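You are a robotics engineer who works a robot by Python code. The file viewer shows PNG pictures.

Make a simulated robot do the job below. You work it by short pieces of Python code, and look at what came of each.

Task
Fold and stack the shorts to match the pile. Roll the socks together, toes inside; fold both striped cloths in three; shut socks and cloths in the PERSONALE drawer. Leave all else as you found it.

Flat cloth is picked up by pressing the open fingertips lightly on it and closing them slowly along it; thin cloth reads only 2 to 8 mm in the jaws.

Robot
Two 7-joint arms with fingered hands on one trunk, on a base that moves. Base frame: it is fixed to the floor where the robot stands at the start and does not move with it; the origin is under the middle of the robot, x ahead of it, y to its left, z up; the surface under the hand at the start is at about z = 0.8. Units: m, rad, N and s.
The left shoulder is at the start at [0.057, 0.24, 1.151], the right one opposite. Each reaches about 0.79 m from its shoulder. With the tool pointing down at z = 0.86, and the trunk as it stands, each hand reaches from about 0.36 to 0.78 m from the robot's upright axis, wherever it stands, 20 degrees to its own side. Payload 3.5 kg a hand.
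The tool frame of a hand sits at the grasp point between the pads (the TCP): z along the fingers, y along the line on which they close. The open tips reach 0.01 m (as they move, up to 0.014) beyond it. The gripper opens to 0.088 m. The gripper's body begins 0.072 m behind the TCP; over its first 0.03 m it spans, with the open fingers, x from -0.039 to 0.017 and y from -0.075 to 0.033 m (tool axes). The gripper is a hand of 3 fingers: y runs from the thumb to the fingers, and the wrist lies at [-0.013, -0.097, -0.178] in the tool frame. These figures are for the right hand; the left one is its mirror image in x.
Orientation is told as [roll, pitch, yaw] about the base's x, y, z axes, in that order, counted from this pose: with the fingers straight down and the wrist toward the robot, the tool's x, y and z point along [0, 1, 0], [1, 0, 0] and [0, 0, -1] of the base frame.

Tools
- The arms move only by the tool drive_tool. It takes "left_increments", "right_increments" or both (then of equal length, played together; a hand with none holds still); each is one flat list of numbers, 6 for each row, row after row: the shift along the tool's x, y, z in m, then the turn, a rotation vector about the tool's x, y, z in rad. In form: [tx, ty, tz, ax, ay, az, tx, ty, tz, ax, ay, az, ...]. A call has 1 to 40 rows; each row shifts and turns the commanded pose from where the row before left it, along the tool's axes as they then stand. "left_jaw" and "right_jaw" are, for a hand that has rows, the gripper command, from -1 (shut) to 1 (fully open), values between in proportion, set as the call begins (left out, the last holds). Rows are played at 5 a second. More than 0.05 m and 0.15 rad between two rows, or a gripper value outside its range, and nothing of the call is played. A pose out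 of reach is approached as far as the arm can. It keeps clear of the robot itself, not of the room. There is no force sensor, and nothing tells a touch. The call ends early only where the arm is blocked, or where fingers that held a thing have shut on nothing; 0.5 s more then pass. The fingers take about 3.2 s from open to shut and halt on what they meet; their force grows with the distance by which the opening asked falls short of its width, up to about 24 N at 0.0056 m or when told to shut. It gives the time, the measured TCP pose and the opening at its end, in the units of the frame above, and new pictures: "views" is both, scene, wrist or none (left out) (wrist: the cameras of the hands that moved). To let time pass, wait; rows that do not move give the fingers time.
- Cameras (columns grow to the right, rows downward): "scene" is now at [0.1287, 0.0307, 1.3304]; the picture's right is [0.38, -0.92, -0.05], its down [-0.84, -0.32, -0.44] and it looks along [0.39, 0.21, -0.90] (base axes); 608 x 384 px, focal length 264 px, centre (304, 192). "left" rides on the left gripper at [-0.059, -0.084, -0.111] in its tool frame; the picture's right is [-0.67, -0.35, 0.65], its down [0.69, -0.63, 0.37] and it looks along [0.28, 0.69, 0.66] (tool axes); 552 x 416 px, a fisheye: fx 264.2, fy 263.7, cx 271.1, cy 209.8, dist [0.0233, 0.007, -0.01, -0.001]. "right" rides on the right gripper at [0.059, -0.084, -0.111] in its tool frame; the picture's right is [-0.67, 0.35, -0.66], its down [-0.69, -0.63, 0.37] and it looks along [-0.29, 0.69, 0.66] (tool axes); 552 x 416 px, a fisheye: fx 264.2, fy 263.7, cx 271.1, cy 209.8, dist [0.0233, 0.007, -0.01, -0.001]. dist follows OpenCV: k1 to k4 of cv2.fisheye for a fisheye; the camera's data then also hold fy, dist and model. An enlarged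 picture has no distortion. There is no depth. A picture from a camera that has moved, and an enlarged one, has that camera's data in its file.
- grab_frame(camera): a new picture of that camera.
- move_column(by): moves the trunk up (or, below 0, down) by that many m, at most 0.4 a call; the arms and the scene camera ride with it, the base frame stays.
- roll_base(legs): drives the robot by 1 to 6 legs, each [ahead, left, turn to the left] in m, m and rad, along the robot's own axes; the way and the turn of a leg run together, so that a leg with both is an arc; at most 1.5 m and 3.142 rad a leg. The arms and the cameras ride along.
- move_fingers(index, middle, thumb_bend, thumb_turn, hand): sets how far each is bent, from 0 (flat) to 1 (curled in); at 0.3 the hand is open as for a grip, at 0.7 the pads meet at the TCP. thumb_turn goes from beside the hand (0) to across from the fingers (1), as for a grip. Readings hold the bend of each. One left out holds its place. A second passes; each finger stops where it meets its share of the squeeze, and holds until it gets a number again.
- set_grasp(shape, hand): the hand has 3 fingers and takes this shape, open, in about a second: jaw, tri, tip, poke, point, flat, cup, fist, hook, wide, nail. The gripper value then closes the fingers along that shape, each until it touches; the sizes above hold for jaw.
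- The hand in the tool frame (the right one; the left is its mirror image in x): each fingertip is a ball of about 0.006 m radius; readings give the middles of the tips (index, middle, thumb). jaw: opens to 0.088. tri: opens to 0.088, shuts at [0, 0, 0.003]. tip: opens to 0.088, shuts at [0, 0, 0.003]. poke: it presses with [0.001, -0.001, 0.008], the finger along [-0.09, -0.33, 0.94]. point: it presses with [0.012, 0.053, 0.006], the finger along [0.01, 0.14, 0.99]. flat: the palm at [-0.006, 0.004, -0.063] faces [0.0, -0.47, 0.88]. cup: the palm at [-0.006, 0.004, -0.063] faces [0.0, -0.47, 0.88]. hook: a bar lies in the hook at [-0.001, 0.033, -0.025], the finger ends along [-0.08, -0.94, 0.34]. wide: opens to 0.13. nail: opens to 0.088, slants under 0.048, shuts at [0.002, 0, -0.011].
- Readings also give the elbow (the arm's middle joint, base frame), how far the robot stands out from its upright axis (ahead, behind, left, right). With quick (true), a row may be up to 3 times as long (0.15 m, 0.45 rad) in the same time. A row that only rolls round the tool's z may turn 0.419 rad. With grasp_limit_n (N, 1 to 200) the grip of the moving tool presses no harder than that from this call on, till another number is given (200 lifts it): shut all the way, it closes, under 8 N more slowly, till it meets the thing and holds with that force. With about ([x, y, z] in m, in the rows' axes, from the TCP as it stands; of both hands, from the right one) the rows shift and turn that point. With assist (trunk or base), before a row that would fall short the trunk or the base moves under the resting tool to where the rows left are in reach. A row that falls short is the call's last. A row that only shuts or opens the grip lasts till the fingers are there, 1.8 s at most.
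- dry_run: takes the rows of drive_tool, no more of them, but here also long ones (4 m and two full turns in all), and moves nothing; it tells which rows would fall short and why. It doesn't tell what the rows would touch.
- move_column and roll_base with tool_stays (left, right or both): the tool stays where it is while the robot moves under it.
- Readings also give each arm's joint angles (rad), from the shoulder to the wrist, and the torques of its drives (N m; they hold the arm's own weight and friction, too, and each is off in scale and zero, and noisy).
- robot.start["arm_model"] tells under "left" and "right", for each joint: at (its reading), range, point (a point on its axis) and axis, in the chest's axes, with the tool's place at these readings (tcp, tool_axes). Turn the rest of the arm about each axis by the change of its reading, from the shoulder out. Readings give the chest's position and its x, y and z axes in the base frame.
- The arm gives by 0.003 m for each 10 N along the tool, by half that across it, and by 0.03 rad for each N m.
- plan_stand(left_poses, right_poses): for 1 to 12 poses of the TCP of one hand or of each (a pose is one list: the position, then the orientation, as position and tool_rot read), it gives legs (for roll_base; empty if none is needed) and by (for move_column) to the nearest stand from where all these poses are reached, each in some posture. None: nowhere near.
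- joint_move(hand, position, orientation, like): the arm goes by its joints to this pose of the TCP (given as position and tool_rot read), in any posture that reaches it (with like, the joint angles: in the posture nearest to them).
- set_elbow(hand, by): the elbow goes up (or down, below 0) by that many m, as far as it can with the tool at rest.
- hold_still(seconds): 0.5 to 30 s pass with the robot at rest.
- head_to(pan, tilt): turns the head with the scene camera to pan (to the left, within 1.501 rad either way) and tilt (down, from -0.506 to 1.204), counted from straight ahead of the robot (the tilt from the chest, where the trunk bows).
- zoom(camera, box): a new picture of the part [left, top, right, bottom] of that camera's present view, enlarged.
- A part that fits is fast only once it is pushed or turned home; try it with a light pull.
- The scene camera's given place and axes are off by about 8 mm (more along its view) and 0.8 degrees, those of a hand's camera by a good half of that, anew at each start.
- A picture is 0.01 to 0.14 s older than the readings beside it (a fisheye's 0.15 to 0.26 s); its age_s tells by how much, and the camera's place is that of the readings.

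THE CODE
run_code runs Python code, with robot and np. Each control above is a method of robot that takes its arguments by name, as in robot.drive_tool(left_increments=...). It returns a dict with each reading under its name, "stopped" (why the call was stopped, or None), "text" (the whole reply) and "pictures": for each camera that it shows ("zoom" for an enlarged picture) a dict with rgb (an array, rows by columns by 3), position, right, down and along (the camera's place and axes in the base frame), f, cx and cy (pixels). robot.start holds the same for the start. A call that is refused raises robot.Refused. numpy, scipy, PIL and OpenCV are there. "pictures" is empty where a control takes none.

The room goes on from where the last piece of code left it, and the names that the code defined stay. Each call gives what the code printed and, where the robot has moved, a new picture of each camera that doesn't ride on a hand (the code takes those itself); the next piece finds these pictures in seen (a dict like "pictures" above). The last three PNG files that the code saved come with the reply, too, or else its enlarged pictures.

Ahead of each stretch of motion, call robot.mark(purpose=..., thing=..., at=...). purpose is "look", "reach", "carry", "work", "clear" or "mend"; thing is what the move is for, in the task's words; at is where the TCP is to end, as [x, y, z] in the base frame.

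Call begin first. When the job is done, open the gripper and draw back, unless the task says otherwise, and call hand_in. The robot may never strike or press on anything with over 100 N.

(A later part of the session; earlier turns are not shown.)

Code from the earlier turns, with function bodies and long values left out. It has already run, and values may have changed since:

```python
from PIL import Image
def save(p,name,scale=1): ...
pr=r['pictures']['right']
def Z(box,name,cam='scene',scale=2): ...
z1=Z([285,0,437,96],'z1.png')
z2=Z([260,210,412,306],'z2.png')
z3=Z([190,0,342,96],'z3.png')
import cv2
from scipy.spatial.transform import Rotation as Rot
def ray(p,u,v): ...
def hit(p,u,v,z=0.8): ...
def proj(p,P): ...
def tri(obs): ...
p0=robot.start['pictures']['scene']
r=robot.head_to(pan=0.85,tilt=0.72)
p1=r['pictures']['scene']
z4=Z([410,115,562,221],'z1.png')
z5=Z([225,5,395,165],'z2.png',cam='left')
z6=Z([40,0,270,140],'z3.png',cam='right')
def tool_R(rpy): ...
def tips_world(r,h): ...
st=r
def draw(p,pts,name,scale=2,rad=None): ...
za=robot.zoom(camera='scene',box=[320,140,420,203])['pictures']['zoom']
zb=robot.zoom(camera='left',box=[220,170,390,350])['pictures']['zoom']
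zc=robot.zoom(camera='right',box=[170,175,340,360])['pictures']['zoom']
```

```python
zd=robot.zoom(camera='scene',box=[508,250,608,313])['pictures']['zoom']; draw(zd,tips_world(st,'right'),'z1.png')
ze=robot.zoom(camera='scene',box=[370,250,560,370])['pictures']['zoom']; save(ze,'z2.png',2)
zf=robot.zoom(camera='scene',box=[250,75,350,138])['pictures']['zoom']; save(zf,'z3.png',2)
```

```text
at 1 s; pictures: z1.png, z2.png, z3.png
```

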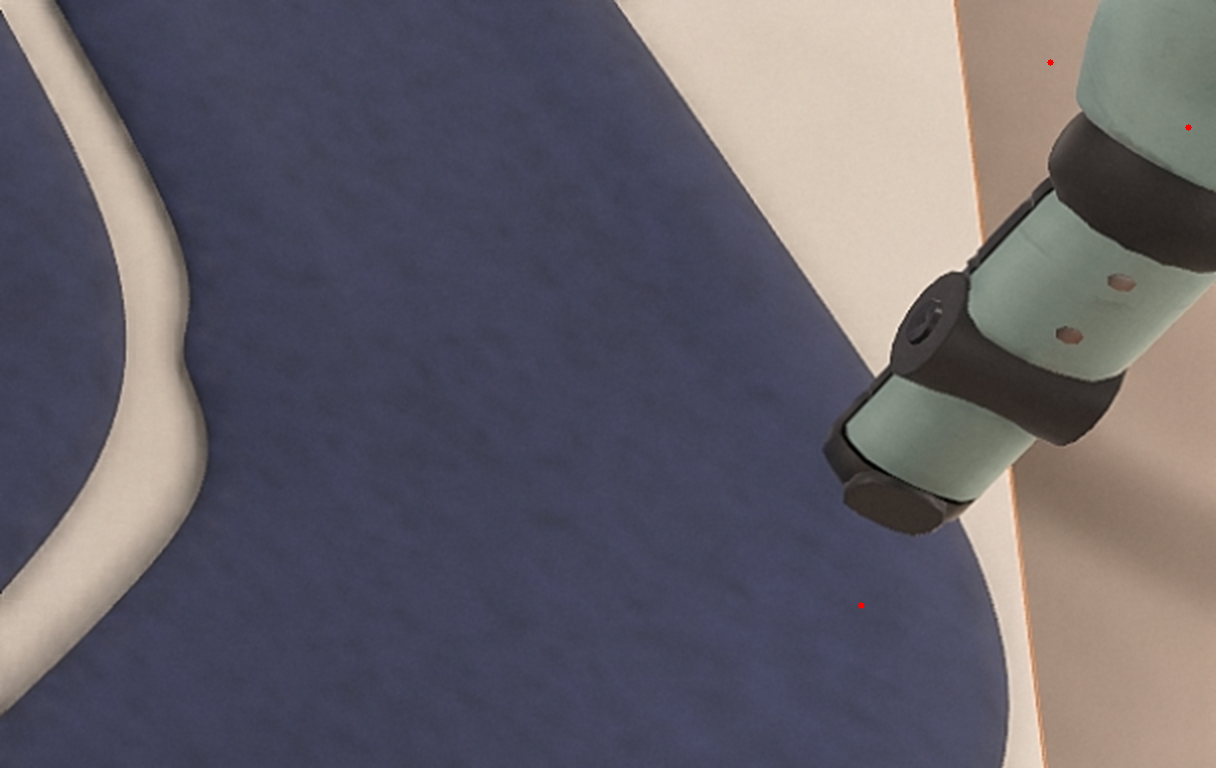

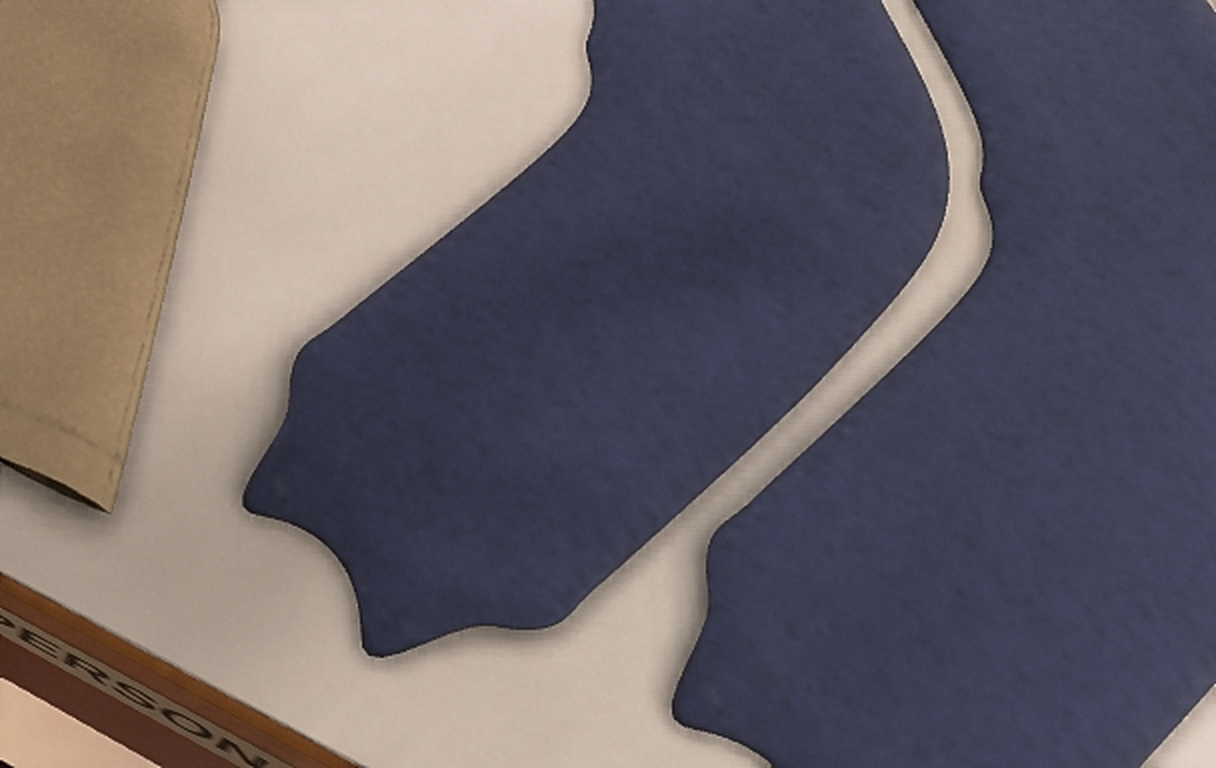

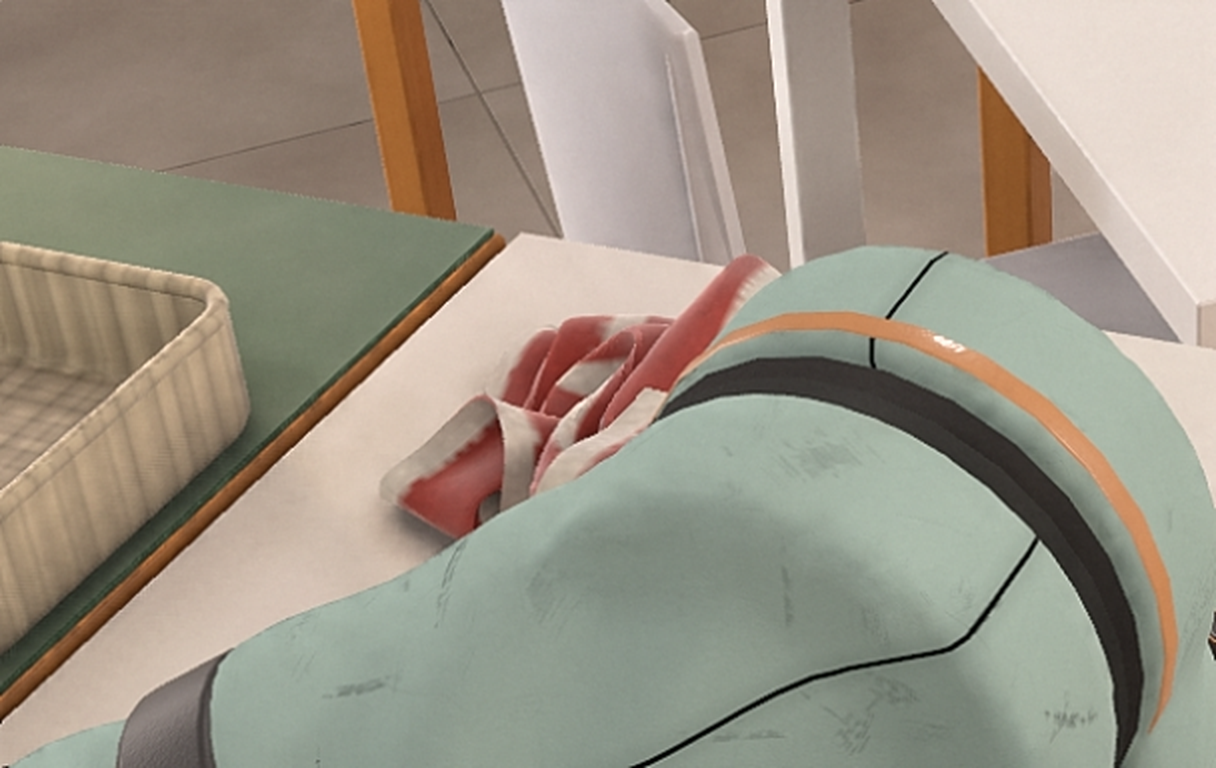

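```python
from scipy.optimize import least_squares
def corr(p,c):
    R=np.stack([p['right'],p['down'],p['along']],1)
    U,_,Vt=np.linalg.svd(R); R=U@Vt
    R2=R@Rot.from_rotvec(c[3:]).as_matrix()
    q=dict(p); q['position']=np.array(p['position'])+R@c[:3]; q['right'],q['down'],q['along']=R2.T
    return q
TL=tips_world(st,'left');TR=tips_world(st,'right')
S,L_,R_=0,1,2
known=[(za,S,711,337,TL[0],8),(za,S,646,306,TL[1],8),(za,S,328,615,TL[2],14),(z3,S,535,607,TL[0],6),(z3,S,487,598,TL[1],6),(zd,S,897,475,TR[2],25),
 (zb,L_,282,174,TL[0],10),(zb,L_,217,248,TL[1],10),(zb,L_,620,900,TL[2],25),(zc,R_,706,108,TR[0],10),(zc,R_,775,186,TR[1],10),(zc,R_,335,905,TR[2],25)]
feats={'A':[(z1,S,335,712),(z4,S,293,589),(z5,L_,678,868),(z6,R_,574,701)],
'B':[(z1,S,673,710),(z4,S,652,688),(z5,L_,903,510),(z6,R_,834,875)],
'D':[(z1,S,174,235),(z4,S,248,156),(z5,L_,135,922),(z6,R_,692,436)],
'E':[(z3,S,697,485),(za,S,955,200),(z6,R_,320,302)],
'F':[(z3,S,795,411),(z4,S,78,260),(za,S,1130,133),(z6,R_,515,400),(z5,L_,186,1098)],
'F2':[(z3,S,724,431),(za,S,1015,134),(z6,R_,423,335),(zb,L_,190,55)],
'G':[(z1,S,1078,43),(z5,L_,418,283),(pr,R_,560,137),(p1,S,1148,283)],
'H':[(z1,S,360,70),(z4,S,458,66),(z5,L_,118,768)],
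'W':[(z3,S,692,570),(za,S,910,302),(z6,R_,218,305)],
'hem':[(z2,S,409,93),(ze,S,112,513)],
'toe':[(z2,S,688,108),(ze,S,374,656)],
'wt':[(z6,R_,1075,575),(p1,S,1026,123)],
'whole':[(za,S,359,446),(zb,L_,309,783)],'whole2':[(za,S,345,488),(zb,L_,390,833)],
'rhole':[(zd,S,1121,283),(zc,R_,677,779)],'rhole2':[(zd,S,1069,335),(zc,R_,585,832)],
}
names=list(feats)
X0=[tri([(p,u/2,v/2) for p,_,u,v in feats[n]])[0] for n in names]
def res(x):
    C=x[:18].reshape(3,6); X=x[18:].reshape(-1,3); out=[]
    for p,c,u,v,P,s in known: out+=list((proj(corr(p,C[c]),P)*2-[u,v])/s)
    for n,P in zip(names,X):
        for p,c,u,v in feats[n]: out+=list((proj(corr(p,C[c]),P)*2-[u,v])/3)
    out+=list(C[0]/[.008,.008,.012,.014,.014,.014])+list(C[1]/[.005,.005,.005,.008,.008,.008])+list(C[2]/[.005,.005,.005,.008,.008,.008])
    return np.array(out)
sol=least_squares(res,np.r_[np.zeros(18),np.ravel(X0)],loss='soft_l1')
CAL=sol.x[:18].reshape(3,6); print(CAL); print(np.round(sol.fun,1))
for n,P in zip(names,sol.x[18:].reshape(-1,3)): print(n,P)
```

```text
[[ 0.0011  0.0033 -0.0007 -0.0192 -0.0092  0.0142]
 [-0.0023  0.0013 -0.0048  0.0047 -0.0004  0.0021]
 [ 0.0019  0.0031  0.008  -0.0032  0.0017 -0.0023]]
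[ 0.1 -0.1  0.5 -0.2  0.1 -0.3 -0.2  0.   0.1 -0.2  0.1 -0.3  0.3 -0.   0.1  0.  -0.2  0.6 -0.3  0.6 -0.3 -0.   0.3 -0.  -0.1  0.4  0.1 -0.4  0.2  0.   0.2
 -0.2 -0.   0.5  0.2  0.2 -0.3 -0.1 -0.1 -0.3 -0.3  0.3 -0.4  0.3 -0.1 -0.3  1.2 -0.2  0.2  0.4 -0.1 -0.3  0.1 -0.1  0.3 -0.7  0.2 -0.2 -0.1 -0.2 -1.   0.6
  0.4  0.2  0.1 -0.4 -0.  -0.1 -1.1  1.1 -0.2 -0.2  0.  -0.2  0.4  0.1  0.2 -0.4 -0.2 -0.   0.1  0.5  0.1 -0.3 -0.3 -0.  -0.6 -0.4  0.   1.1  0.5 -0.5  0.1
 -0.3 -0.2  0.2 -0.   0.   0.  -0.  -0.  -0.   0.  -0.  -0.  -0.1  0.  -0.   0.1  0.2 -0.1  0.  -0.   0.   0.  -0.  -0.   0.   0.  -0.   0.1  0.4 -0.1 -1.4
 -0.7  1.  -0.5  0.3 -1.   0.6 -0.1  0.3  0.4  0.6  1.6 -0.4  0.2 -0.3]
A [0.6431 0.2079 0.8033]
B [0.6798 0.1029 0.8017]
D [0.8277 0.3381 0.8241]
E [0.7013 0.3804 0.8046]
F [0.7577 0.3669 0.7975]
F2 [0.7382 0.3873 0.7986]
G [1.0783 0.0521 0.7957]
H [0.9471 0.3072 0.8191]
W [0.6634 0.3663 0.8035]
hem [0.2829 0.1126 0.8048]
toe [0.302  0.0438 0.8113]
wt [1.6746 0.42   0.7338]
whole [0.419  0.3273 0.9625]
whole2 [0.4153 0.327  0.9552]
rhole [ 0.4952 -0.0519  0.9693]
rhole2 [ 0.4925 -0.0525  0.9611]
at 1 s; pictures: none, as the robot has not moved
```

```python
ZT=0.797
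CI={'scene':0,'left':1,'right':2}
def C_(p,cam='scene'): return corr(p,CAL[CI[cam]])
c0=C_(p0);c1=C_(p1)
nR=hit(c0,468,241,ZT); fR=hit(C_(z1),1078/2,43/2,ZT); n2=hit(C_(z2),0,188/2,ZT); n3=hit(C_(z2),608,234/2,ZT); n4=hit(c0,85,225,ZT); fL=hit(C_(zf),521/2,234/2,ZT)
print(nR,fR,n2,n3,n4,fL)
print(np.arctan2(*(fR-nR)[[1,0]]),np.arctan2(*(n4-nR)[[1,0]])-np.pi/2,np.arctan2(*(fL-fR)[[1,0]])-np.pi/2)
TH=np.arctan2(*(fR-nR)[[1,0]]); O=nR.copy(); O[2]=0
RT=Rot.from_euler('z',TH).as_matrix()
def W(u,v,z=ZT): return O+RT@np.array([u,v,z])
def T(P): return (np.asarray(P)-O)@RT
print(T(fR),T(fL),T(n4))
def ortho(p,name=None,u=(-0.15,0.85),v=(-0.1,1.15),z=ZT,ppm=900,grid=0.1,pts=()):
    us=u[1]-(np.arange(int((u[1]-u[0])*ppm))+.5)/ppm; vs=v[1]-(np.arange(int((v[1]-v[0])*ppm))+.5)/ppm
    V,U=np.meshgrid(vs,us)
    P=np.stack([U,V,np.full_like(U,z)],-1)@RT.T+O
    uv=proj(p,P).astype(np.float32)-0.5
    im=cv2.remap(p['rgb'],uv[...,0],uv[...,1],cv2.INTER_CUBIC)
    if name:
        o=im.copy(); g=im.copy()
        for a in np.arange(np.ceil(u[0]/grid)*grid,u[1],grid):
            y=int((u[1]-a)*ppm); cv2.line(g,(0,y),(o.shape[1],y),(0,255,255),1)
        for a in np.arange(np.ceil(v[0]/grid)*grid,v[1],grid):
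            x=int((v[1]-a)*ppm); cv2.line(g,(x,0),(x,o.shape[0]),(0,255,255),1)
        o=cv2.addWeighted(o,.65,g,.35,0)
        for a in np.arange(np.ceil(u[0]/grid)*grid,u[1],grid): cv2.putText(o,'%.2f'%a,(2,int((u[1]-a)*ppm)-2),0,.45,(255,0,0),1)
        for a in np.arange(np.ceil(v[0]/grid)*grid,v[1],grid): cv2.putText(o,'%.2f'%a,(int((v[1]-a)*ppm)+2,12),0,.45,(255,0,0),1)
        for q in pts: cv2.circle(o,(int((v[1]-q[1])*ppm),int((u[1]-q[0])*ppm)),3,(255,0,255),-1)
        Image.fromarray(o).save(name)
    return im
ortho(c0,'a.png');ortho(c1,'b.png');
ortho(C_(z1),'c.png',u=(0.35,0.85),v=(0,0.5),z=0.822,ppm=1600,grid=0.05);
print(T([0,0,0]))
```

```text
[ 0.3566 -0.1897  0.797 ] [1.0758 0.052  0.797 ] [0.2228 0.2048 0.797 ] [ 0.3217 -0.0885  0.797 ] [0.0997 0.5832 0.797 ] [0.7678 0.9613 0.797 ]
0.32424103500924634 0.3209110571647784 0.326601117509735
[ 0.7587 -0.      0.797 ] [0.7564 0.96   0.797 ] [0.0027 0.8145 0.797 ]
[-0.2776  0.2934  0.    ]
at 1 s; pictures: a.png, b.png, c.png
```

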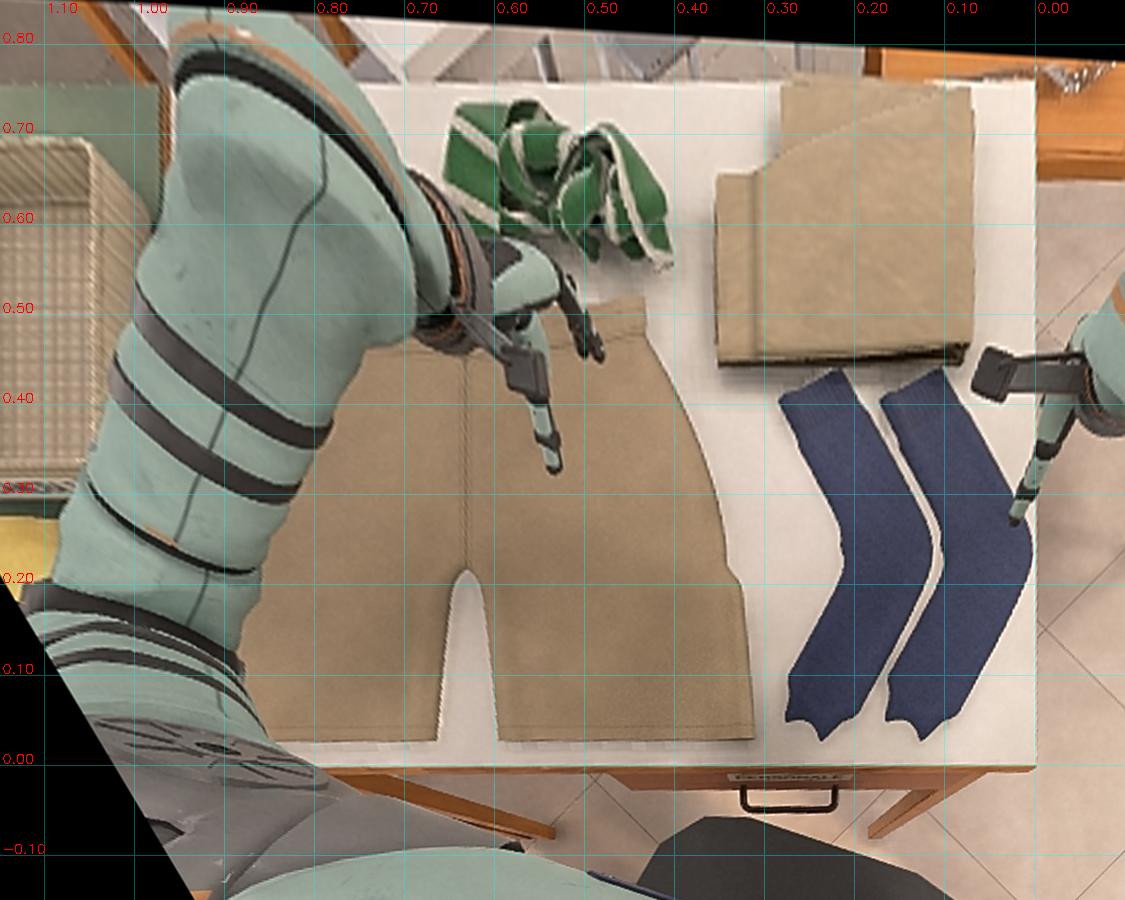

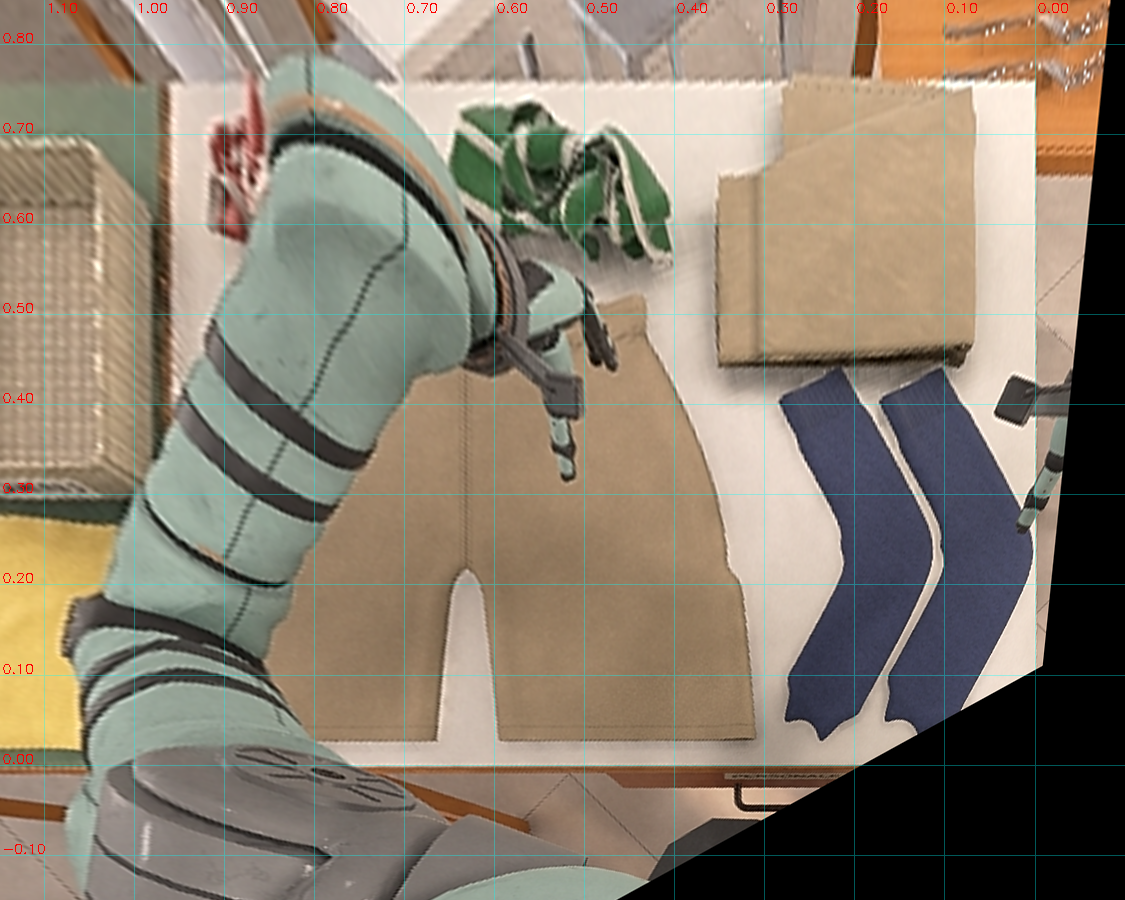

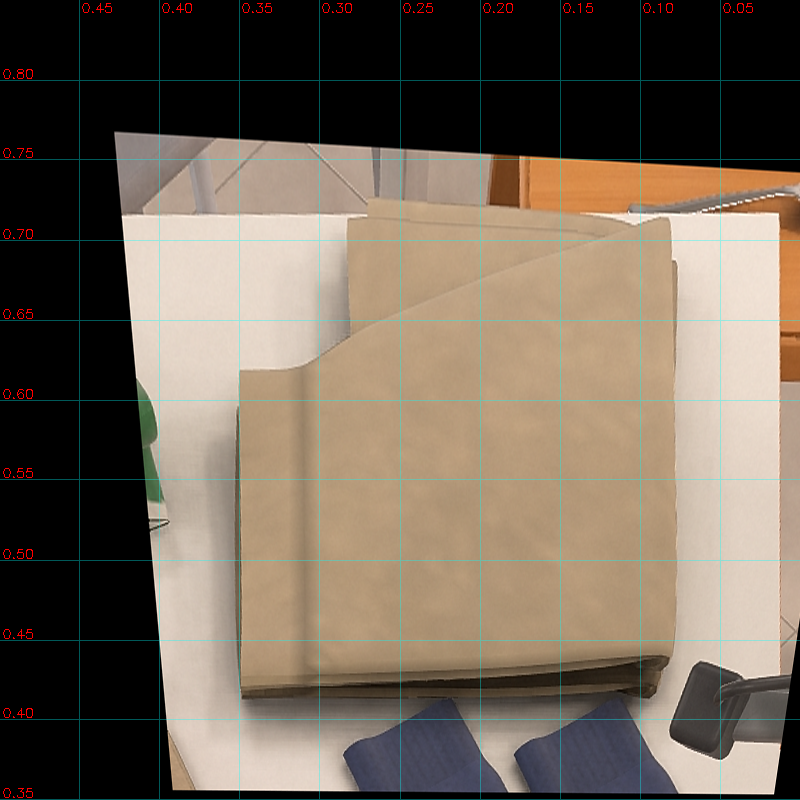

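```python
print('orange leg',T(hit(c0,502,143,0)), T(hit(C_(zc,'right'),690/2,415/2,0)))
print('table legs',T(hit(c0,377,279,0)),T(hit(c0,196,268,0)),T(hit(c1,250,313,0)))
for z in (0.70,0.74): print('orange top',z,T(hit(c1,512,72,z)),T(hit(c0,425,27,z)),T(hit(c0,552,22,z)))
for z in (0.2,0.3,0.4): print('base',z,[hit(c0,*q,z)[:2].round(3) for q in [(246,288),(280,262),(306,264),(407,303),(433,322),(449,354)]])
print('handle',[tri([(C_(z2),*a),(c1,*b)]) for a,b in [((347/2,284/2),(733/2,705/2))]])
R0=np.array([[0,1,0],[1,0,0],[0,0,-1]],float).T
def ori(yaw=0,pitch=0,roll=0):
    # degrees, table frame; pitch>0: fingers point forward; roll>0: fingers point to the hand's left
    return Rot.from_euler('ZYX',[TH+np.radians(yaw),-np.radians(pitch),np.radians(roll)]).as_matrix()@R0
def rpy(R): return Rot.from_matrix(R@R0.T).as_euler('xyz')
def cur(h,r=None):
    r=r or st; return np.array(r[h+'_position'],float),tool_R(r[h+'_tool_rot'])
def inc(a,b):
    return list(a[1].T@(b[0]-a[0]))+list(Rot.from_matrix(a[1].T@b[1]).as_rotvec())
AM=robot.start['arm_model']
def fk(h,q):
    m=AM[h]; R=np.eye(3); t=np.zeros(3); pts=[];axs=[]
    for i in range(7):
        a=np.array(m['axis'][i]); a=a/np.linalg.norm(a); p=np.array(m['point'][i])
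        pts.append(R@p+t); axs.append(R@a)
        Ri=Rot.from_rotvec(a*(q[i]-m['at'][i])).as_matrix()
        t=R@(p-Ri@p)+t; R=R@Ri
    return R@np.array(m['tcp'])+t,R@np.array(m['tool_axes']).T,np.array(pts),np.array(axs)
def chest(r=None):
    r=r or st; return np.array(r['chest position']),np.array(r['chest axes']).T
cp,cR=chest()
for h in('left','right'):
    p,R,pts,_=fk(h,st[h+'_joint angles']); print(cp+cR@p,rpy(cR@R),st[h+'_position'])
r=robot.dry_run(left_increments=[0,0.3,0,0,0,0]); print(r['text']); print(r.keys())
print(robot.plan_stand(left_poses=[list(W(0.08,0.92,0.81))+list(rpy(ori(0)))],right_poses=[list(W(0.47,0.81,0.81))+list(rpy(ori(20)))])['text'])
```

```text
orange leg [ 0.8073 -0.718   0.    ] [ 0.7928 -0.7189  0.    ]
table legs [0.0216 0.0306 0.    ] [0.0296 0.9238 0.    ] [0.0358 0.9179 0.    ]
orange top 0.7 [1.4098 0.1472 0.7   ] [ 0.7983 -0.0538  0.7   ] [ 0.807  -0.4754  0.7   ]
orange top 0.74 [1.3147 0.1578 0.74  ] [ 0.7381 -0.0326  0.74  ] [ 0.7463 -0.4274  0.74  ]
base 0.2 [array([0.104, 0.356]), array([0.25 , 0.268]), array([0.282, 0.162]), array([ 0.287, -0.256]), array([ 0.257, -0.359]), array([ 0.176, -0.43 ])]
base 0.3 [array([0.106, 0.327]), array([0.239, 0.247]), array([0.268, 0.15 ]), array([ 0.273, -0.231]), array([ 0.246, -0.325]), array([ 0.171, -0.389])]
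base 0.4 [array([0.108, 0.298]), array([0.228, 0.226]), array([0.255, 0.139]), array([ 0.258, -0.206]), array([ 0.234, -0.29 ]), array([ 0.167, -0.349])]
handle [(array([0.2487, 0.1246, 0.7035]), [np.float64(0.0018), np.float64(0.0018)])]
[0.4555 0.3228 0.9367] [-0.0013 -0.0039  0.0002] [0.4583, 0.3239, 0.9333]
[ 0.5353 -0.0543  0.9357] [-0.0011 -0.0004  0.0001] [0.5384, -0.0536, 0.9331]
left hand would fall short: row 1 (row 1: the arm is stretched; short by 0.01 m and 0.0 rad; the last pose is in reach with the trunk moved by -0.15 m; with assist the robot looks for a place from which the rows are in reach)
left fingertips at the last pose, as now bent (base frame): [[0.806, 0.319, 0.934], [0.807, 0.333, 0.933], [0.707, 0.323, 0.934]]
dict_keys(['stopped', 'text', 'left hand would fall short', 'left fingertips at the last pose, as now bent (base frame)', 'pictures'])
legs: [[0.0, 0.3, 0.0], [0.0, 0.0, 1.047]]
by: -0.1
at 1 s; pictures: scene
```

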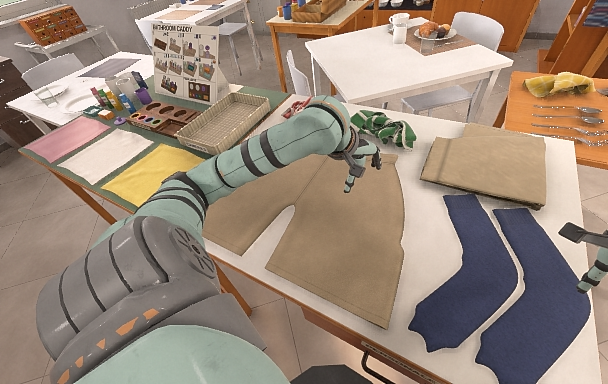

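```python
zg=robot.zoom(camera='scene',box=[270,320,372,384])['pictures']['zoom']; save(zg,'a.png',2)
zh=robot.zoom(camera='left',box=[300,250,500,416])['pictures']['zoom']
```

```text
at 1 s; pictures: a.png
```

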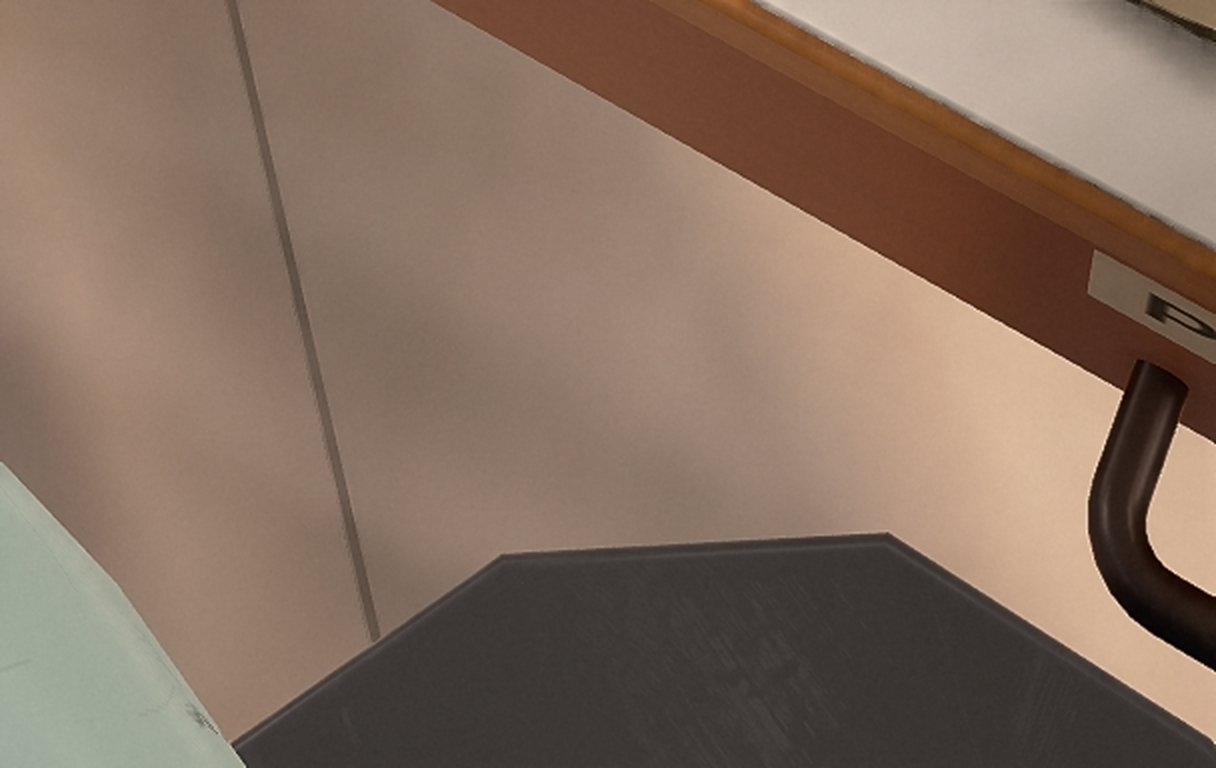

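```python
cz2,czg=C_(z2),C_(zg)
for a,b in [((168,413),(503,554)),((369,427),(888,533)),((331,284),(1139,360)),((362,284),(1188,387))]:
    X,e=tri([(cz2,a[0]/2,a[1]/2),(czg,b[0]/2,b[1]/2)]); print(X,T(X),e)
for z in (0.2,0.3,0.5,0.7): print('base',z,[hit(c0,*q,z)[:2].round(3) for q in [(246,288),(281,261.6),(306.1,263.4),(406,303),(433,322),(449,354)]])
```

```text
[0.1346 0.0772 1.1912] [-0.1254  0.3237  1.1912] [np.float64(0.0207), np.float64(0.0207)]
[0.1573 0.0786 1.0789] [-0.1034  0.3178  1.0789] [np.float64(0.0206), np.float64(0.0206)]
[0.2498 0.1296 0.6998] [0.0004 0.3367 0.6998] [np.float64(0.0002), np.float64(0.0002)]
[0.2536 0.1213 0.6966] [0.0014 0.3276 0.6966] [np.float64(0.0), np.float64(0.0)]
base 0.2 [array([0.104, 0.356]), array([0.253, 0.265]), array([0.285, 0.163]), array([ 0.285, -0.253]), array([ 0.257, -0.359]), array([ 0.176, -0.43 ])]
base 0.3 [array([0.106, 0.327]), array([0.242, 0.244]), array([0.271, 0.151]), array([ 0.271, -0.228]), array([ 0.246, -0.325]), array([ 0.171, -0.389])]
base 0.5 [array([0.11 , 0.269]), array([0.219, 0.202]), array([0.243, 0.127]), array([ 0.243, -0.178]), array([ 0.223, -0.256]), array([ 0.162, -0.308])]
base 0.7 [array([0.114, 0.211]), array([0.197, 0.16 ]), array([0.214, 0.103]), array([ 0.215, -0.128]), array([ 0.199, -0.187]), array([ 0.154, -0.227])]
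at 1 s; pictures: none, as the robot has not moved
```

```python
for z in (0.0,0.2,0.3,0.5,0.7): print(z,[hit(cz2,a[0]/2,a[1]/2,z)[:2].round(3) for a in [(168,413),(369,427)]],[hit(czg,a[0]/2,a[1]/2,z)[:2].round(3) for a in [(503,554),(888,533)]])
print({k:v for k,v in zg.items() if k!='rgb'})
r=robot.grab_frame(camera='scene'); print(r['text'])
```

```text
0.0 [array([0.275, 0.306]), array([0.313, 0.186])] [array([0.174, 0.312]), array([0.281, 0.222])]
0.2 [array([0.253, 0.265]), array([0.285, 0.163])] [array([0.166, 0.276]), array([0.257, 0.199])]
0.3 [array([0.242, 0.244]), array([0.271, 0.151])] [array([0.162, 0.258]), array([0.245, 0.188])]
0.5 [array([0.219, 0.202]), array([0.243, 0.127])] [array([0.154, 0.222]), array([0.222, 0.165])]
0.7 [array([0.197, 0.16 ]), array([0.214, 0.103])] [array([0.147, 0.186]), array([0.198, 0.142])]
{'position': array([0.1224, 0.0705, 1.3542]), 'right': array([ 0.7436, -0.6609, -0.101 ]), 'down': array([-0.5333, -0.4953, -0.6858]), 'along': array([ 0.4032,  0.5638, -0.7208]), 'f': 1576.5, 'cx': 202.7, 'cy': -760.5, 'age_s': 0.028}
taken
at 1 s; pictures: none, as the robot has not moved
```

```python
from scipy.spatial.transform import Slerp
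from scipy.ndimage import uniform_filter1d
def P_(u,v,z,yaw=0,pitch=0,roll=0): return (W(u,v,z),ori(yaw,pitch,roll))
def plan(paths,starts,speed=0.2,wspeed=0.65,smooth=0.5):
    hs=list(paths); n=len(paths[hs[0]])
    sp=speed if np.ndim(speed) else [speed]*n
    pts={h:[starts[h]]+list(paths[h]) for h in hs}
    dur=[]
    for i in range(n):
        d=0.02
        for h in hs:
            a,b=pts[h][i],pts[h][i+1]
            d=max(d,np.linalg.norm(b[0]-a[0])/sp[i],Rot.from_matrix(a[1].T@b[1]).magnitude()/wspeed)
        dur.append(d)
    tk=np.r_[0,np.cumsum(dur)]; Ttot=tk[-1]+smooth
    N=max(1,int(np.ceil(Ttot/0.2-1e-6))); out={}
    ts=np.arange(1,N+1)*Ttot/N
    offs=np.linspace(-smooth,0,21)
    for h in hs:
        P=np.array([p[0] for p in pts[h]]); sl=Slerp(tk,Rot.from_matrix([p[1] for p in pts[h]]))
        seq=[]
        for t in ts:
            tt=np.clip(t+offs,0,tk[-1])
            p=np.array([np.interp(tt,tk,P[:,k]).mean() for k in range(3)])
            seq.append((p,sl(tt).mean().as_matrix()))
        seq[-1]=pts[h][-1]; out[h]=seq
    return out
def torows(start,seq):
    rows=[];a=start
    for b in seq: rows.append(inc(a,b)); a=b
    return rows
def stand(r=None):
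    r=r or st; x,y,h=r['robot x, y, heading']; t=T([x,y,0]); return np.array([t[0],t[1],np.degrees(h-TH)])
def remap(pose,S):
    # pose as it would lie if the robot stood at S (table u,v,deg)
    x,y,h=st['robot x, y, heading']; o=W(S[0],S[1],0)
    Rz=Rot.from_euler('z',h-(TH+np.radians(S[2]))).as_matrix()
    return (Rz@(pose[0]-o)+[x,y,0],Rz@pose[1])
def dry(paths,S=None,pr=True):
    kw={}
    for h,ps in paths.items():
        if S is not None: ps=[remap(p,s) for p,s in zip(ps,S if np.ndim(S)==2 else [S]*len(ps))]
        kw[h+'_increments']=[float(x) for x in np.ravel(torows(cur(h),ps))]
    r=robot.dry_run(**kw)
    t='\n'.join(l for l in r['text'].split('\n') if 'fingertips' not in l)
    if pr: print(t)
    return t
print(stand())
for hd in (25,35):
  S1=(-0.25,0.62,hd);S2=(-0.29,0.33,hd)
  Lp=[P_(0.055,0.925,0.87,-25),P_(0.055,0.925,0.806,-25),P_(0.065,0.80,0.98,-25),P_(0.065,0.51,0.98,-25),P_(0.055,0.345,0.82,-25,0,25)]
  Rp=[P_(0.47,0.815,0.87,65),P_(0.47,0.815,0.806,65),P_(0.47,0.76,0.91,65,10),P_(0.47,0.50,0.91,65,20),P_(0.47,0.45,0.82,65,35)]
  print(hd); dry({'left':Lp,'right':Rp},[S1,S1,S1,S2,S2])
```

```text
[ -0.2791   0.2916 -18.8068]
25
right hand would fall short: row 1, 2, 3, 4, 5 (row 1: joint 7 at its end (1 is at the shoulder); short by 0.066 m and 0.209 rad; the last pose is in reach with the trunk moved by -0.1 m; with assist the robot looks for a place from which the rows are in reach)
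35
right hand would fall short: row 1, 2, 3, 4, 5 (row 1: joint 7 at its end (1 is at the shoulder); short by 0.06 m and 0.122 rad; another posture of the arm reaches the last pose; with assist the robot looks for a place from which the rows are in reach)
at 1 s; pictures: scene
```

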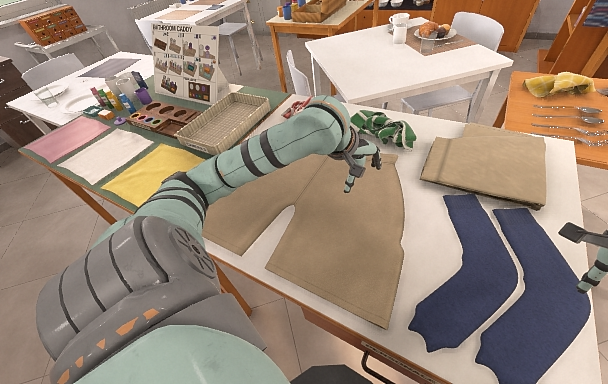

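```python
def ik(h,pose,q0,ch=None,it=60,center=0.0):
    cp,cR=ch or chest(); pt=cR.T@(pose[0]-cp); Rt=cR.T@pose[1]
    rg=np.array(AM[h]['range']); q=np.array(q0,float); mid=rg.mean(1); half=(rg[:,1]-rg[:,0])/2
    for k in range(it):
        p,R,pts,axs=fk(h,q)
        e=np.r_[pt-p,0.3*Rot.from_matrix(Rt@R.T).as_rotvec()]
        J=np.vstack([np.cross(axs,p-pts).T,0.3*axs.T])
        Jp=J.T@np.linalg.inv(J@J.T+1e-4*np.eye(6))
        dq=Jp@e
        if center and k<it-10:
            x=(q-mid)/half; dq+=(np.eye(7)-Jp@J)@(-center*x**3)
        m=np.abs(dq).max()
        if m>0.3: dq*=0.3/m
        q=np.clip(q+dq,rg[:,0],rg[:,1])
        if m<1e-4: break
    p,R,pts,axs=fk(h,q)
    return q,np.linalg.norm(pt-p),Rot.from_matrix(Rt@R.T).magnitude(),cp+pts@cR.T
def track(h,poses,S=None,dz=0,q0=None,center=0.3,pr=True):
    q=np.array(q0 if q0 is not None else st[h+'_joint angles']); cp,cR=chest(); ch=(cp+[0,0,dz],cR)
    if S is not None: poses=[remap(p,s) for p,s in zip(poses,S if np.ndim(S)==2 else [S]*len(poses))]
    a=cur(h)
    for p in poses:
        for m in plan({h:[p]},{h:a},speed=0.4,wspeed=1.5,smooth=0.01)[h]: q,e,er,pts=ik(h,m,q,ch,it=20,center=center)
        q,e,er,pts=ik(h,p,q,ch,center=center); a=p
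        if pr: print(h[0],q.round(2),'err %.3f %.3f'%(e,er),'elbow',pts[3].round(2),'wrist',pts[5].round(2))
    return q
hd=35;S1=(-0.25,0.62,hd);S2=(-0.29,0.33,hd)
track('left',Lp,[S1,S1,S1,S2,S2]);track('right',Rp,[S1,S1,S1,S2,S2]);
for y in (35,45,55):
    Rp2=[P_(0.47,0.815,0.87,y),P_(0.47,0.815,0.806,y)]
    dry({'right':Rp2},S1); track('right',Rp2,S1,dz=-0.05)
```

```text
l [ 0.97  0.92 -1.01  2.08  1.34 -1.16  0.57] err 0.000 0.000 elbow [0.28 0.43 1.05] wrist [0.39 0.16 1.05]
l [ 0.81  0.83 -0.99  1.97  1.21 -1.1   0.45] err 0.000 0.000 elbow [0.25 0.42 1.  ] wrist [0.39 0.16 0.98]
l [ 1.5   0.75 -1.21  2.23  1.45 -1.34  1.2 ] err 0.000 0.000 elbow [0.36 0.34 1.15] wrist [0.32 0.05 1.16]
l [ 1.51  0.67 -1.2   2.07  1.47 -1.32  1.1 ] err 0.000 0.000 elbow [0.36 0.32 1.14] wrist [0.36 0.03 1.16]
l [ 0.86 -0.14 -1.36  1.71  0.59 -1.93  1.14] err 0.000 0.000 elbow [0.24 0.14 0.93] wrist [ 0.19 -0.14  0.99]
r [ 1.37  0.71 -1.24  0.62 -1.55  0.91 -3.  ] err 0.028 0.876 elbow [ 0.35 -0.34  1.11] wrist [ 0.63 -0.32  1.05]
r [ 1.31  0.52 -1.11  0.27 -1.49  0.89 -3.  ] err 0.035 1.166 elbow [ 0.35 -0.29  1.07] wrist [ 0.63 -0.33  0.99]
r [ 1.22  1.06 -1.13  1.12 -1.56  0.72 -3.  ] err 0.022 0.690 elbow [ 0.29 -0.44  1.12] wrist [ 0.57 -0.38  1.07]
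r [ 1.15  0.81 -0.74  0.72 -1.54  0.79 -3.  ] err 0.037 1.147 elbow [ 0.32 -0.39  1.08] wrist [ 0.6  -0.4   1.05]
r [ 0.94  0.6   0.07  0.3  -1.48  1.   -3.  ] err 0.060 2.155 elbow [ 0.3  -0.37  1.01] wrist [ 0.54 -0.49  0.9 ]
every row is in reach
r [ 1.66  0.87 -1.79  1.05 -1.84  0.76 -2.63] err 0.000 0.000 elbow [ 0.35 -0.36  1.14] wrist [ 0.6  -0.27  1.05]
r [ 1.55  0.78 -1.81  0.95 -1.84  0.64 -2.57] err 0.000 0.000 elbow [ 0.35 -0.35  1.1 ] wrist [ 0.6  -0.27  0.98]
every row is in reach
r [ 1.6   0.89 -1.68  1.01 -1.71  0.75 -2.96] err 0.000 0.001 elbow [ 0.34 -0.37  1.13] wrist [ 0.61 -0.29  1.05]
r [ 1.49  0.8  -1.68  0.91 -1.69  0.63 -2.95] err 0.000 0.001 elbow [ 0.35 -0.36  1.09] wrist [ 0.61 -0.29  0.98]
right hand would fall short: row 1, 2 (row 1: joint 7 at its end (1 is at the shoulder); short by 0.03 m and 0.035 rad; another posture of the arm reaches the last pose; with assist the robot looks for a place from which the rows are in reach)
r [ 1.53  0.87 -1.53  0.93 -1.58  0.8  -3.  ] err 0.011 0.347 elbow [ 0.34 -0.37  1.11] wrist [ 0.61 -0.3   1.05]
r [ 1.41  0.78 -1.48  0.81 -1.57  0.71 -3.  ] err 0.013 0.398 elbow [ 0.34 -0.36  1.07] wrist [ 0.61 -0.3   0.99]
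at 1 s; pictures: scene
```

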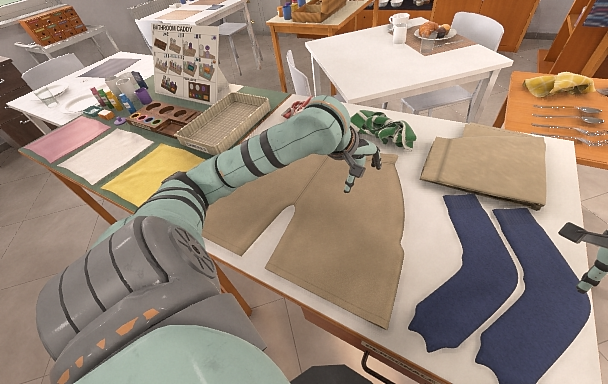

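```python
def sols(h,pose,ch=None,n=12,center=0.3):
    rg=np.array(AM[h]['range']); out=[]; rs=np.random.RandomState(0)
    for k in range(n):
        q0=np.r_[0.8,0.7,-0.9,1.5,rs.uniform(-2.5,2.5,3)]
        q,e,er,pts=ik(h,pose,q0,ch,it=120,center=center)
        if e<0.002 and er<0.01 and not any(np.abs(q-o[0])[4:].max()<0.5 for o in out): out.append((q,pts[3]))
    return out
def RB(x,y,z,yaw=0,pitch=0,roll=0): return (np.array([x,y,z]),ori(yaw-np.degrees(TH),pitch,roll))
for pose in [(0.45,-0.15,0.81,0),(0.65,-0.15,0.81,0),(0.65,-0.15,0.81,30),(0.5,-0.15,0.81,45),(0.5,-0.15,0.81,90),(0.5,-0.15,0.81,-30),(0.55,-0.15,0.83,0,45),(0.55,-0.15,0.83,0,0,45),(0.55,-0.15,0.83,0,0,-45),(0.55,-0.15,0.83,90,45,0),(0.55,-0.15,0.83,0,-30,0)]:
    print(pose); 
    for q,el in sorted(sols('right',RB(*pose),n=8),key=lambda o:-o[0][5]): print('   ',q.round(2),el.round(2))
```

```text
(0.45, -0.15, 0.81, 0)
    [ 0.2  -0.27 -0.03  2.07  2.31  1.78  2.54] [ 0.09 -0.16  0.86]
    [ 0.41  0.5  -0.54  2.08  0.73 -1.86  1.38] [ 0.17 -0.36  0.9 ]
(0.65, -0.15, 0.81, 0)
    [ 1.    0.49 -0.73  1.18  0.85 -1.3   1.11] [ 0.31 -0.32  1.  ]
(0.65, -0.15, 0.81, 30)
    [ 1.42 -0.34  1.64  1.09  2.18  1.31  1.55] [ 0.31 -0.1   1.05]
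    [ 1.04  0.57 -0.78  1.08 -2.43  1.04  2.89] [ 0.32 -0.34  1.01]
    [ 1.8   0.5  -2.53  1.08  0.44  0.16  1.95] [ 0.37 -0.26  1.19]
    [ 1.    0.53 -0.68  1.08  1.21 -1.09  0.28] [ 0.31 -0.33  1.  ]
(0.5, -0.15, 0.81, 45)
    [ 0.56 -0.32  0.46  1.78  2.56  2.07  1.44] [ 0.18 -0.14  0.89]
    [ 0.58  0.67 -0.51  1.78 -2.66  1.36  2.68] [ 0.21 -0.4   0.94]
    [ 0.81  0.93 -0.9   1.8   1.26 -1.02  0.45] [ 0.25 -0.44  1.02]
(0.5, -0.15, 0.81, 90)
    [ 0.76 -0.15  0.51  1.44  2.33  2.69  0.42] [ 0.24 -0.18  0.92]
    [ 1.22  0.95 -1.39  1.46 -1.35  0.95  1.76] [ 0.31 -0.41  1.1 ]
    [ 0.81  0.72 -0.65  1.45  1.94 -1.5  -0.59] [ 0.27 -0.39  0.99]
(0.5, -0.15, 0.81, -30)
    [ 0.75  0.55 -0.81  1.83  2.56  2.18 -2.44] [ 0.26 -0.35  0.95]
    [ 1.79  0.66 -2.15  1.84 -2.62  1.33 -1.1 ] [ 0.37 -0.3   1.2 ]
    [ 0.44 -0.01 -0.25  1.81  0.25 -2.04  1.46] [ 0.17 -0.22  0.87]
(0.55, -0.15, 0.83, 0, 45)
    [ 0.6   0.72 -1.03  1.83  2.07  1.27 -1.85] [ 0.21 -0.4   0.94]
    [ 0.11 -0.26 -0.    1.8   2.86  0.39  2.96] [ 0.07 -0.16  0.86]
    [ 0.24  0.31 -0.47  1.81 -0.57 -0.78  1.29] [ 0.11 -0.32  0.86]
(0.55, -0.15, 0.83, 0, 0, 45)
    [ 1.63 -0.37  2.26  1.64  2.21  1.84  1.48] [ 0.31 -0.07  1.08]
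    [ 0.94  1.06 -1.21  1.64 -2.18  0.27 -1.95] [ 0.25 -0.46  1.06]
    [ 1.44  1.06 -1.95  1.64  2.09  0.24  0.43] [ 0.31 -0.43  1.15]
    [ 0.6   0.84 -0.64  1.63  1.3  -0.67  0.97] [ 0.21 -0.43  0.97]
(0.55, -0.15, 0.83, 0, 0, -45)
    [ 1.25  0.48 -1.39  1.46  2.69  2.23 -2.93] [ 0.34 -0.29  1.04]
    [ 0.63 -0.13 -0.3   1.43  1.69  1.85  2.65] [ 0.21 -0.17  0.9 ]
    [ 0.67 -0.02 -0.43  1.44 -0.06 -1.99  0.85] [ 0.23 -0.2   0.9 ]
(0.55, -0.15, 0.83, 90, 45, 0)
    [ 1.    0.65 -1.03  0.66 -0.85  1.64  0.68] [ 0.3  -0.36  1.01]
    [ 0.88  0.26  0.38  0.65  2.17 -2.18 -0.98] [ 0.29 -0.29  0.96]
(0.55, -0.15, 0.83, 0, -30, 0)
    [ 1.07 -0.35  0.78  1.26  1.75  2.11  2.16] [ 0.28 -0.11  0.98]
    [ 1.22  0.68 -1.09  1.27  1.68 -1.67  1.31] [ 0.34 -0.35  1.07]
at 1 s; pictures: none, as the robot has not moved
```

```python
def leg(a,b):
    th=np.radians(b[2]-a[2]); d=np.array(b[:2])-np.array(a[:2]); h=np.radians(a[2])
    d=np.array([[np.cos(h),np.sin(h)],[-np.sin(h),np.cos(h)]])@d
    if abs(th)>1e-4:
        V=np.array([[np.sin(th),-(1-np.cos(th))],[1-np.cos(th),np.sin(th)]])/th; d=np.linalg.solve(V,d)
    return [float(d[0]),float(d[1]),float(th)]
def show(r=None):
    r=r or st
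    for h in('left','right'):
        e=Rot.from_matrix(tool_R(r[h+'_tool_rot'])@R0.T).as_euler('ZYX')
        print(h[0],T(r[h+'_position']).round(4),'ypr',np.degrees([e[0]-TH,-e[1],e[2]]).round(1),'w',r[h+'_grip_width'],'q',np.round(r[h+'_joint angles'],2))
    print('stand',stand(r).round(3),'chest',np.round(T(r['chest position']),3),'t',r['time'],'stopped',r['stopped'])
def base(*Ss,**kw):
    global st
    a=stand(); legs=[]
    for b in Ss: legs.append(leg(a,b)); a=b
    st=robot.roll_base(legs=legs,**kw); show(); return st
robot.mark(purpose='reach',thing='shorts',at=[float(x) for x in W(0.47,0.815,0.81)])
base((-0.285,0.46,8))
print(st['text'][:300])
```

```text
l [0.1238 0.8484 0.9327] ypr [ 8.2 -0.  -0.3] w 0.0876 q [ 0.35  1.05 -0.07  2.2   1.36 -1.78  1.22]
r [0.2564 0.4861 0.9335] ypr [ 8.1 -0.1 -0.2] w 0.0876 q [ 1.89  0.75 -1.82  1.82 -2.46  1.24 -1.76]
stand [-0.283  0.463  8.179] chest [-0.271  0.466  1.154] t 3.5 stopped None
time: 3.5
left_position: [0.2037, 0.654, 0.9327]
left_tool_rot: [-0.005, 0.0, 0.468]
left_grip_width: 0.0876
left_shape: jaw
left_bend: [0.3, 0.3, 0.3, 0.97]
left_fingertips: [[-0.0053, 0.0489, 0.0021], [0.0095, 0.0499, 0.0034], [0.0003, -0.0502, 0.0011]]
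left_joint angles: [0.349, 1.047, -0.068, 2.
at 4 s; pictures: scene
```

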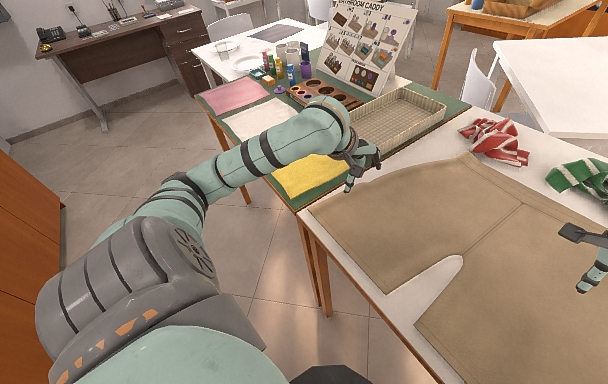

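```python
c=C_(seen['scene']); ortho(c,'a.png',z=0.80)
print([T(hit(c,*q,0)).round(2) for q in [(62,200),(66,207),(60,280),(328,315),(320,305)]])
zr=Z([450,100,608,215],'b.png')
```

```text
[array([-1.15,  2.84,  0.  ]), array([-1.12,  2.72,  0.  ]), array([-1.16,  2.03,  0.  ]), array([0.03, 0.92, 0.  ]), array([0.02, 0.98, 0.  ])]
at 4 s; pictures: a.png, b.png
```

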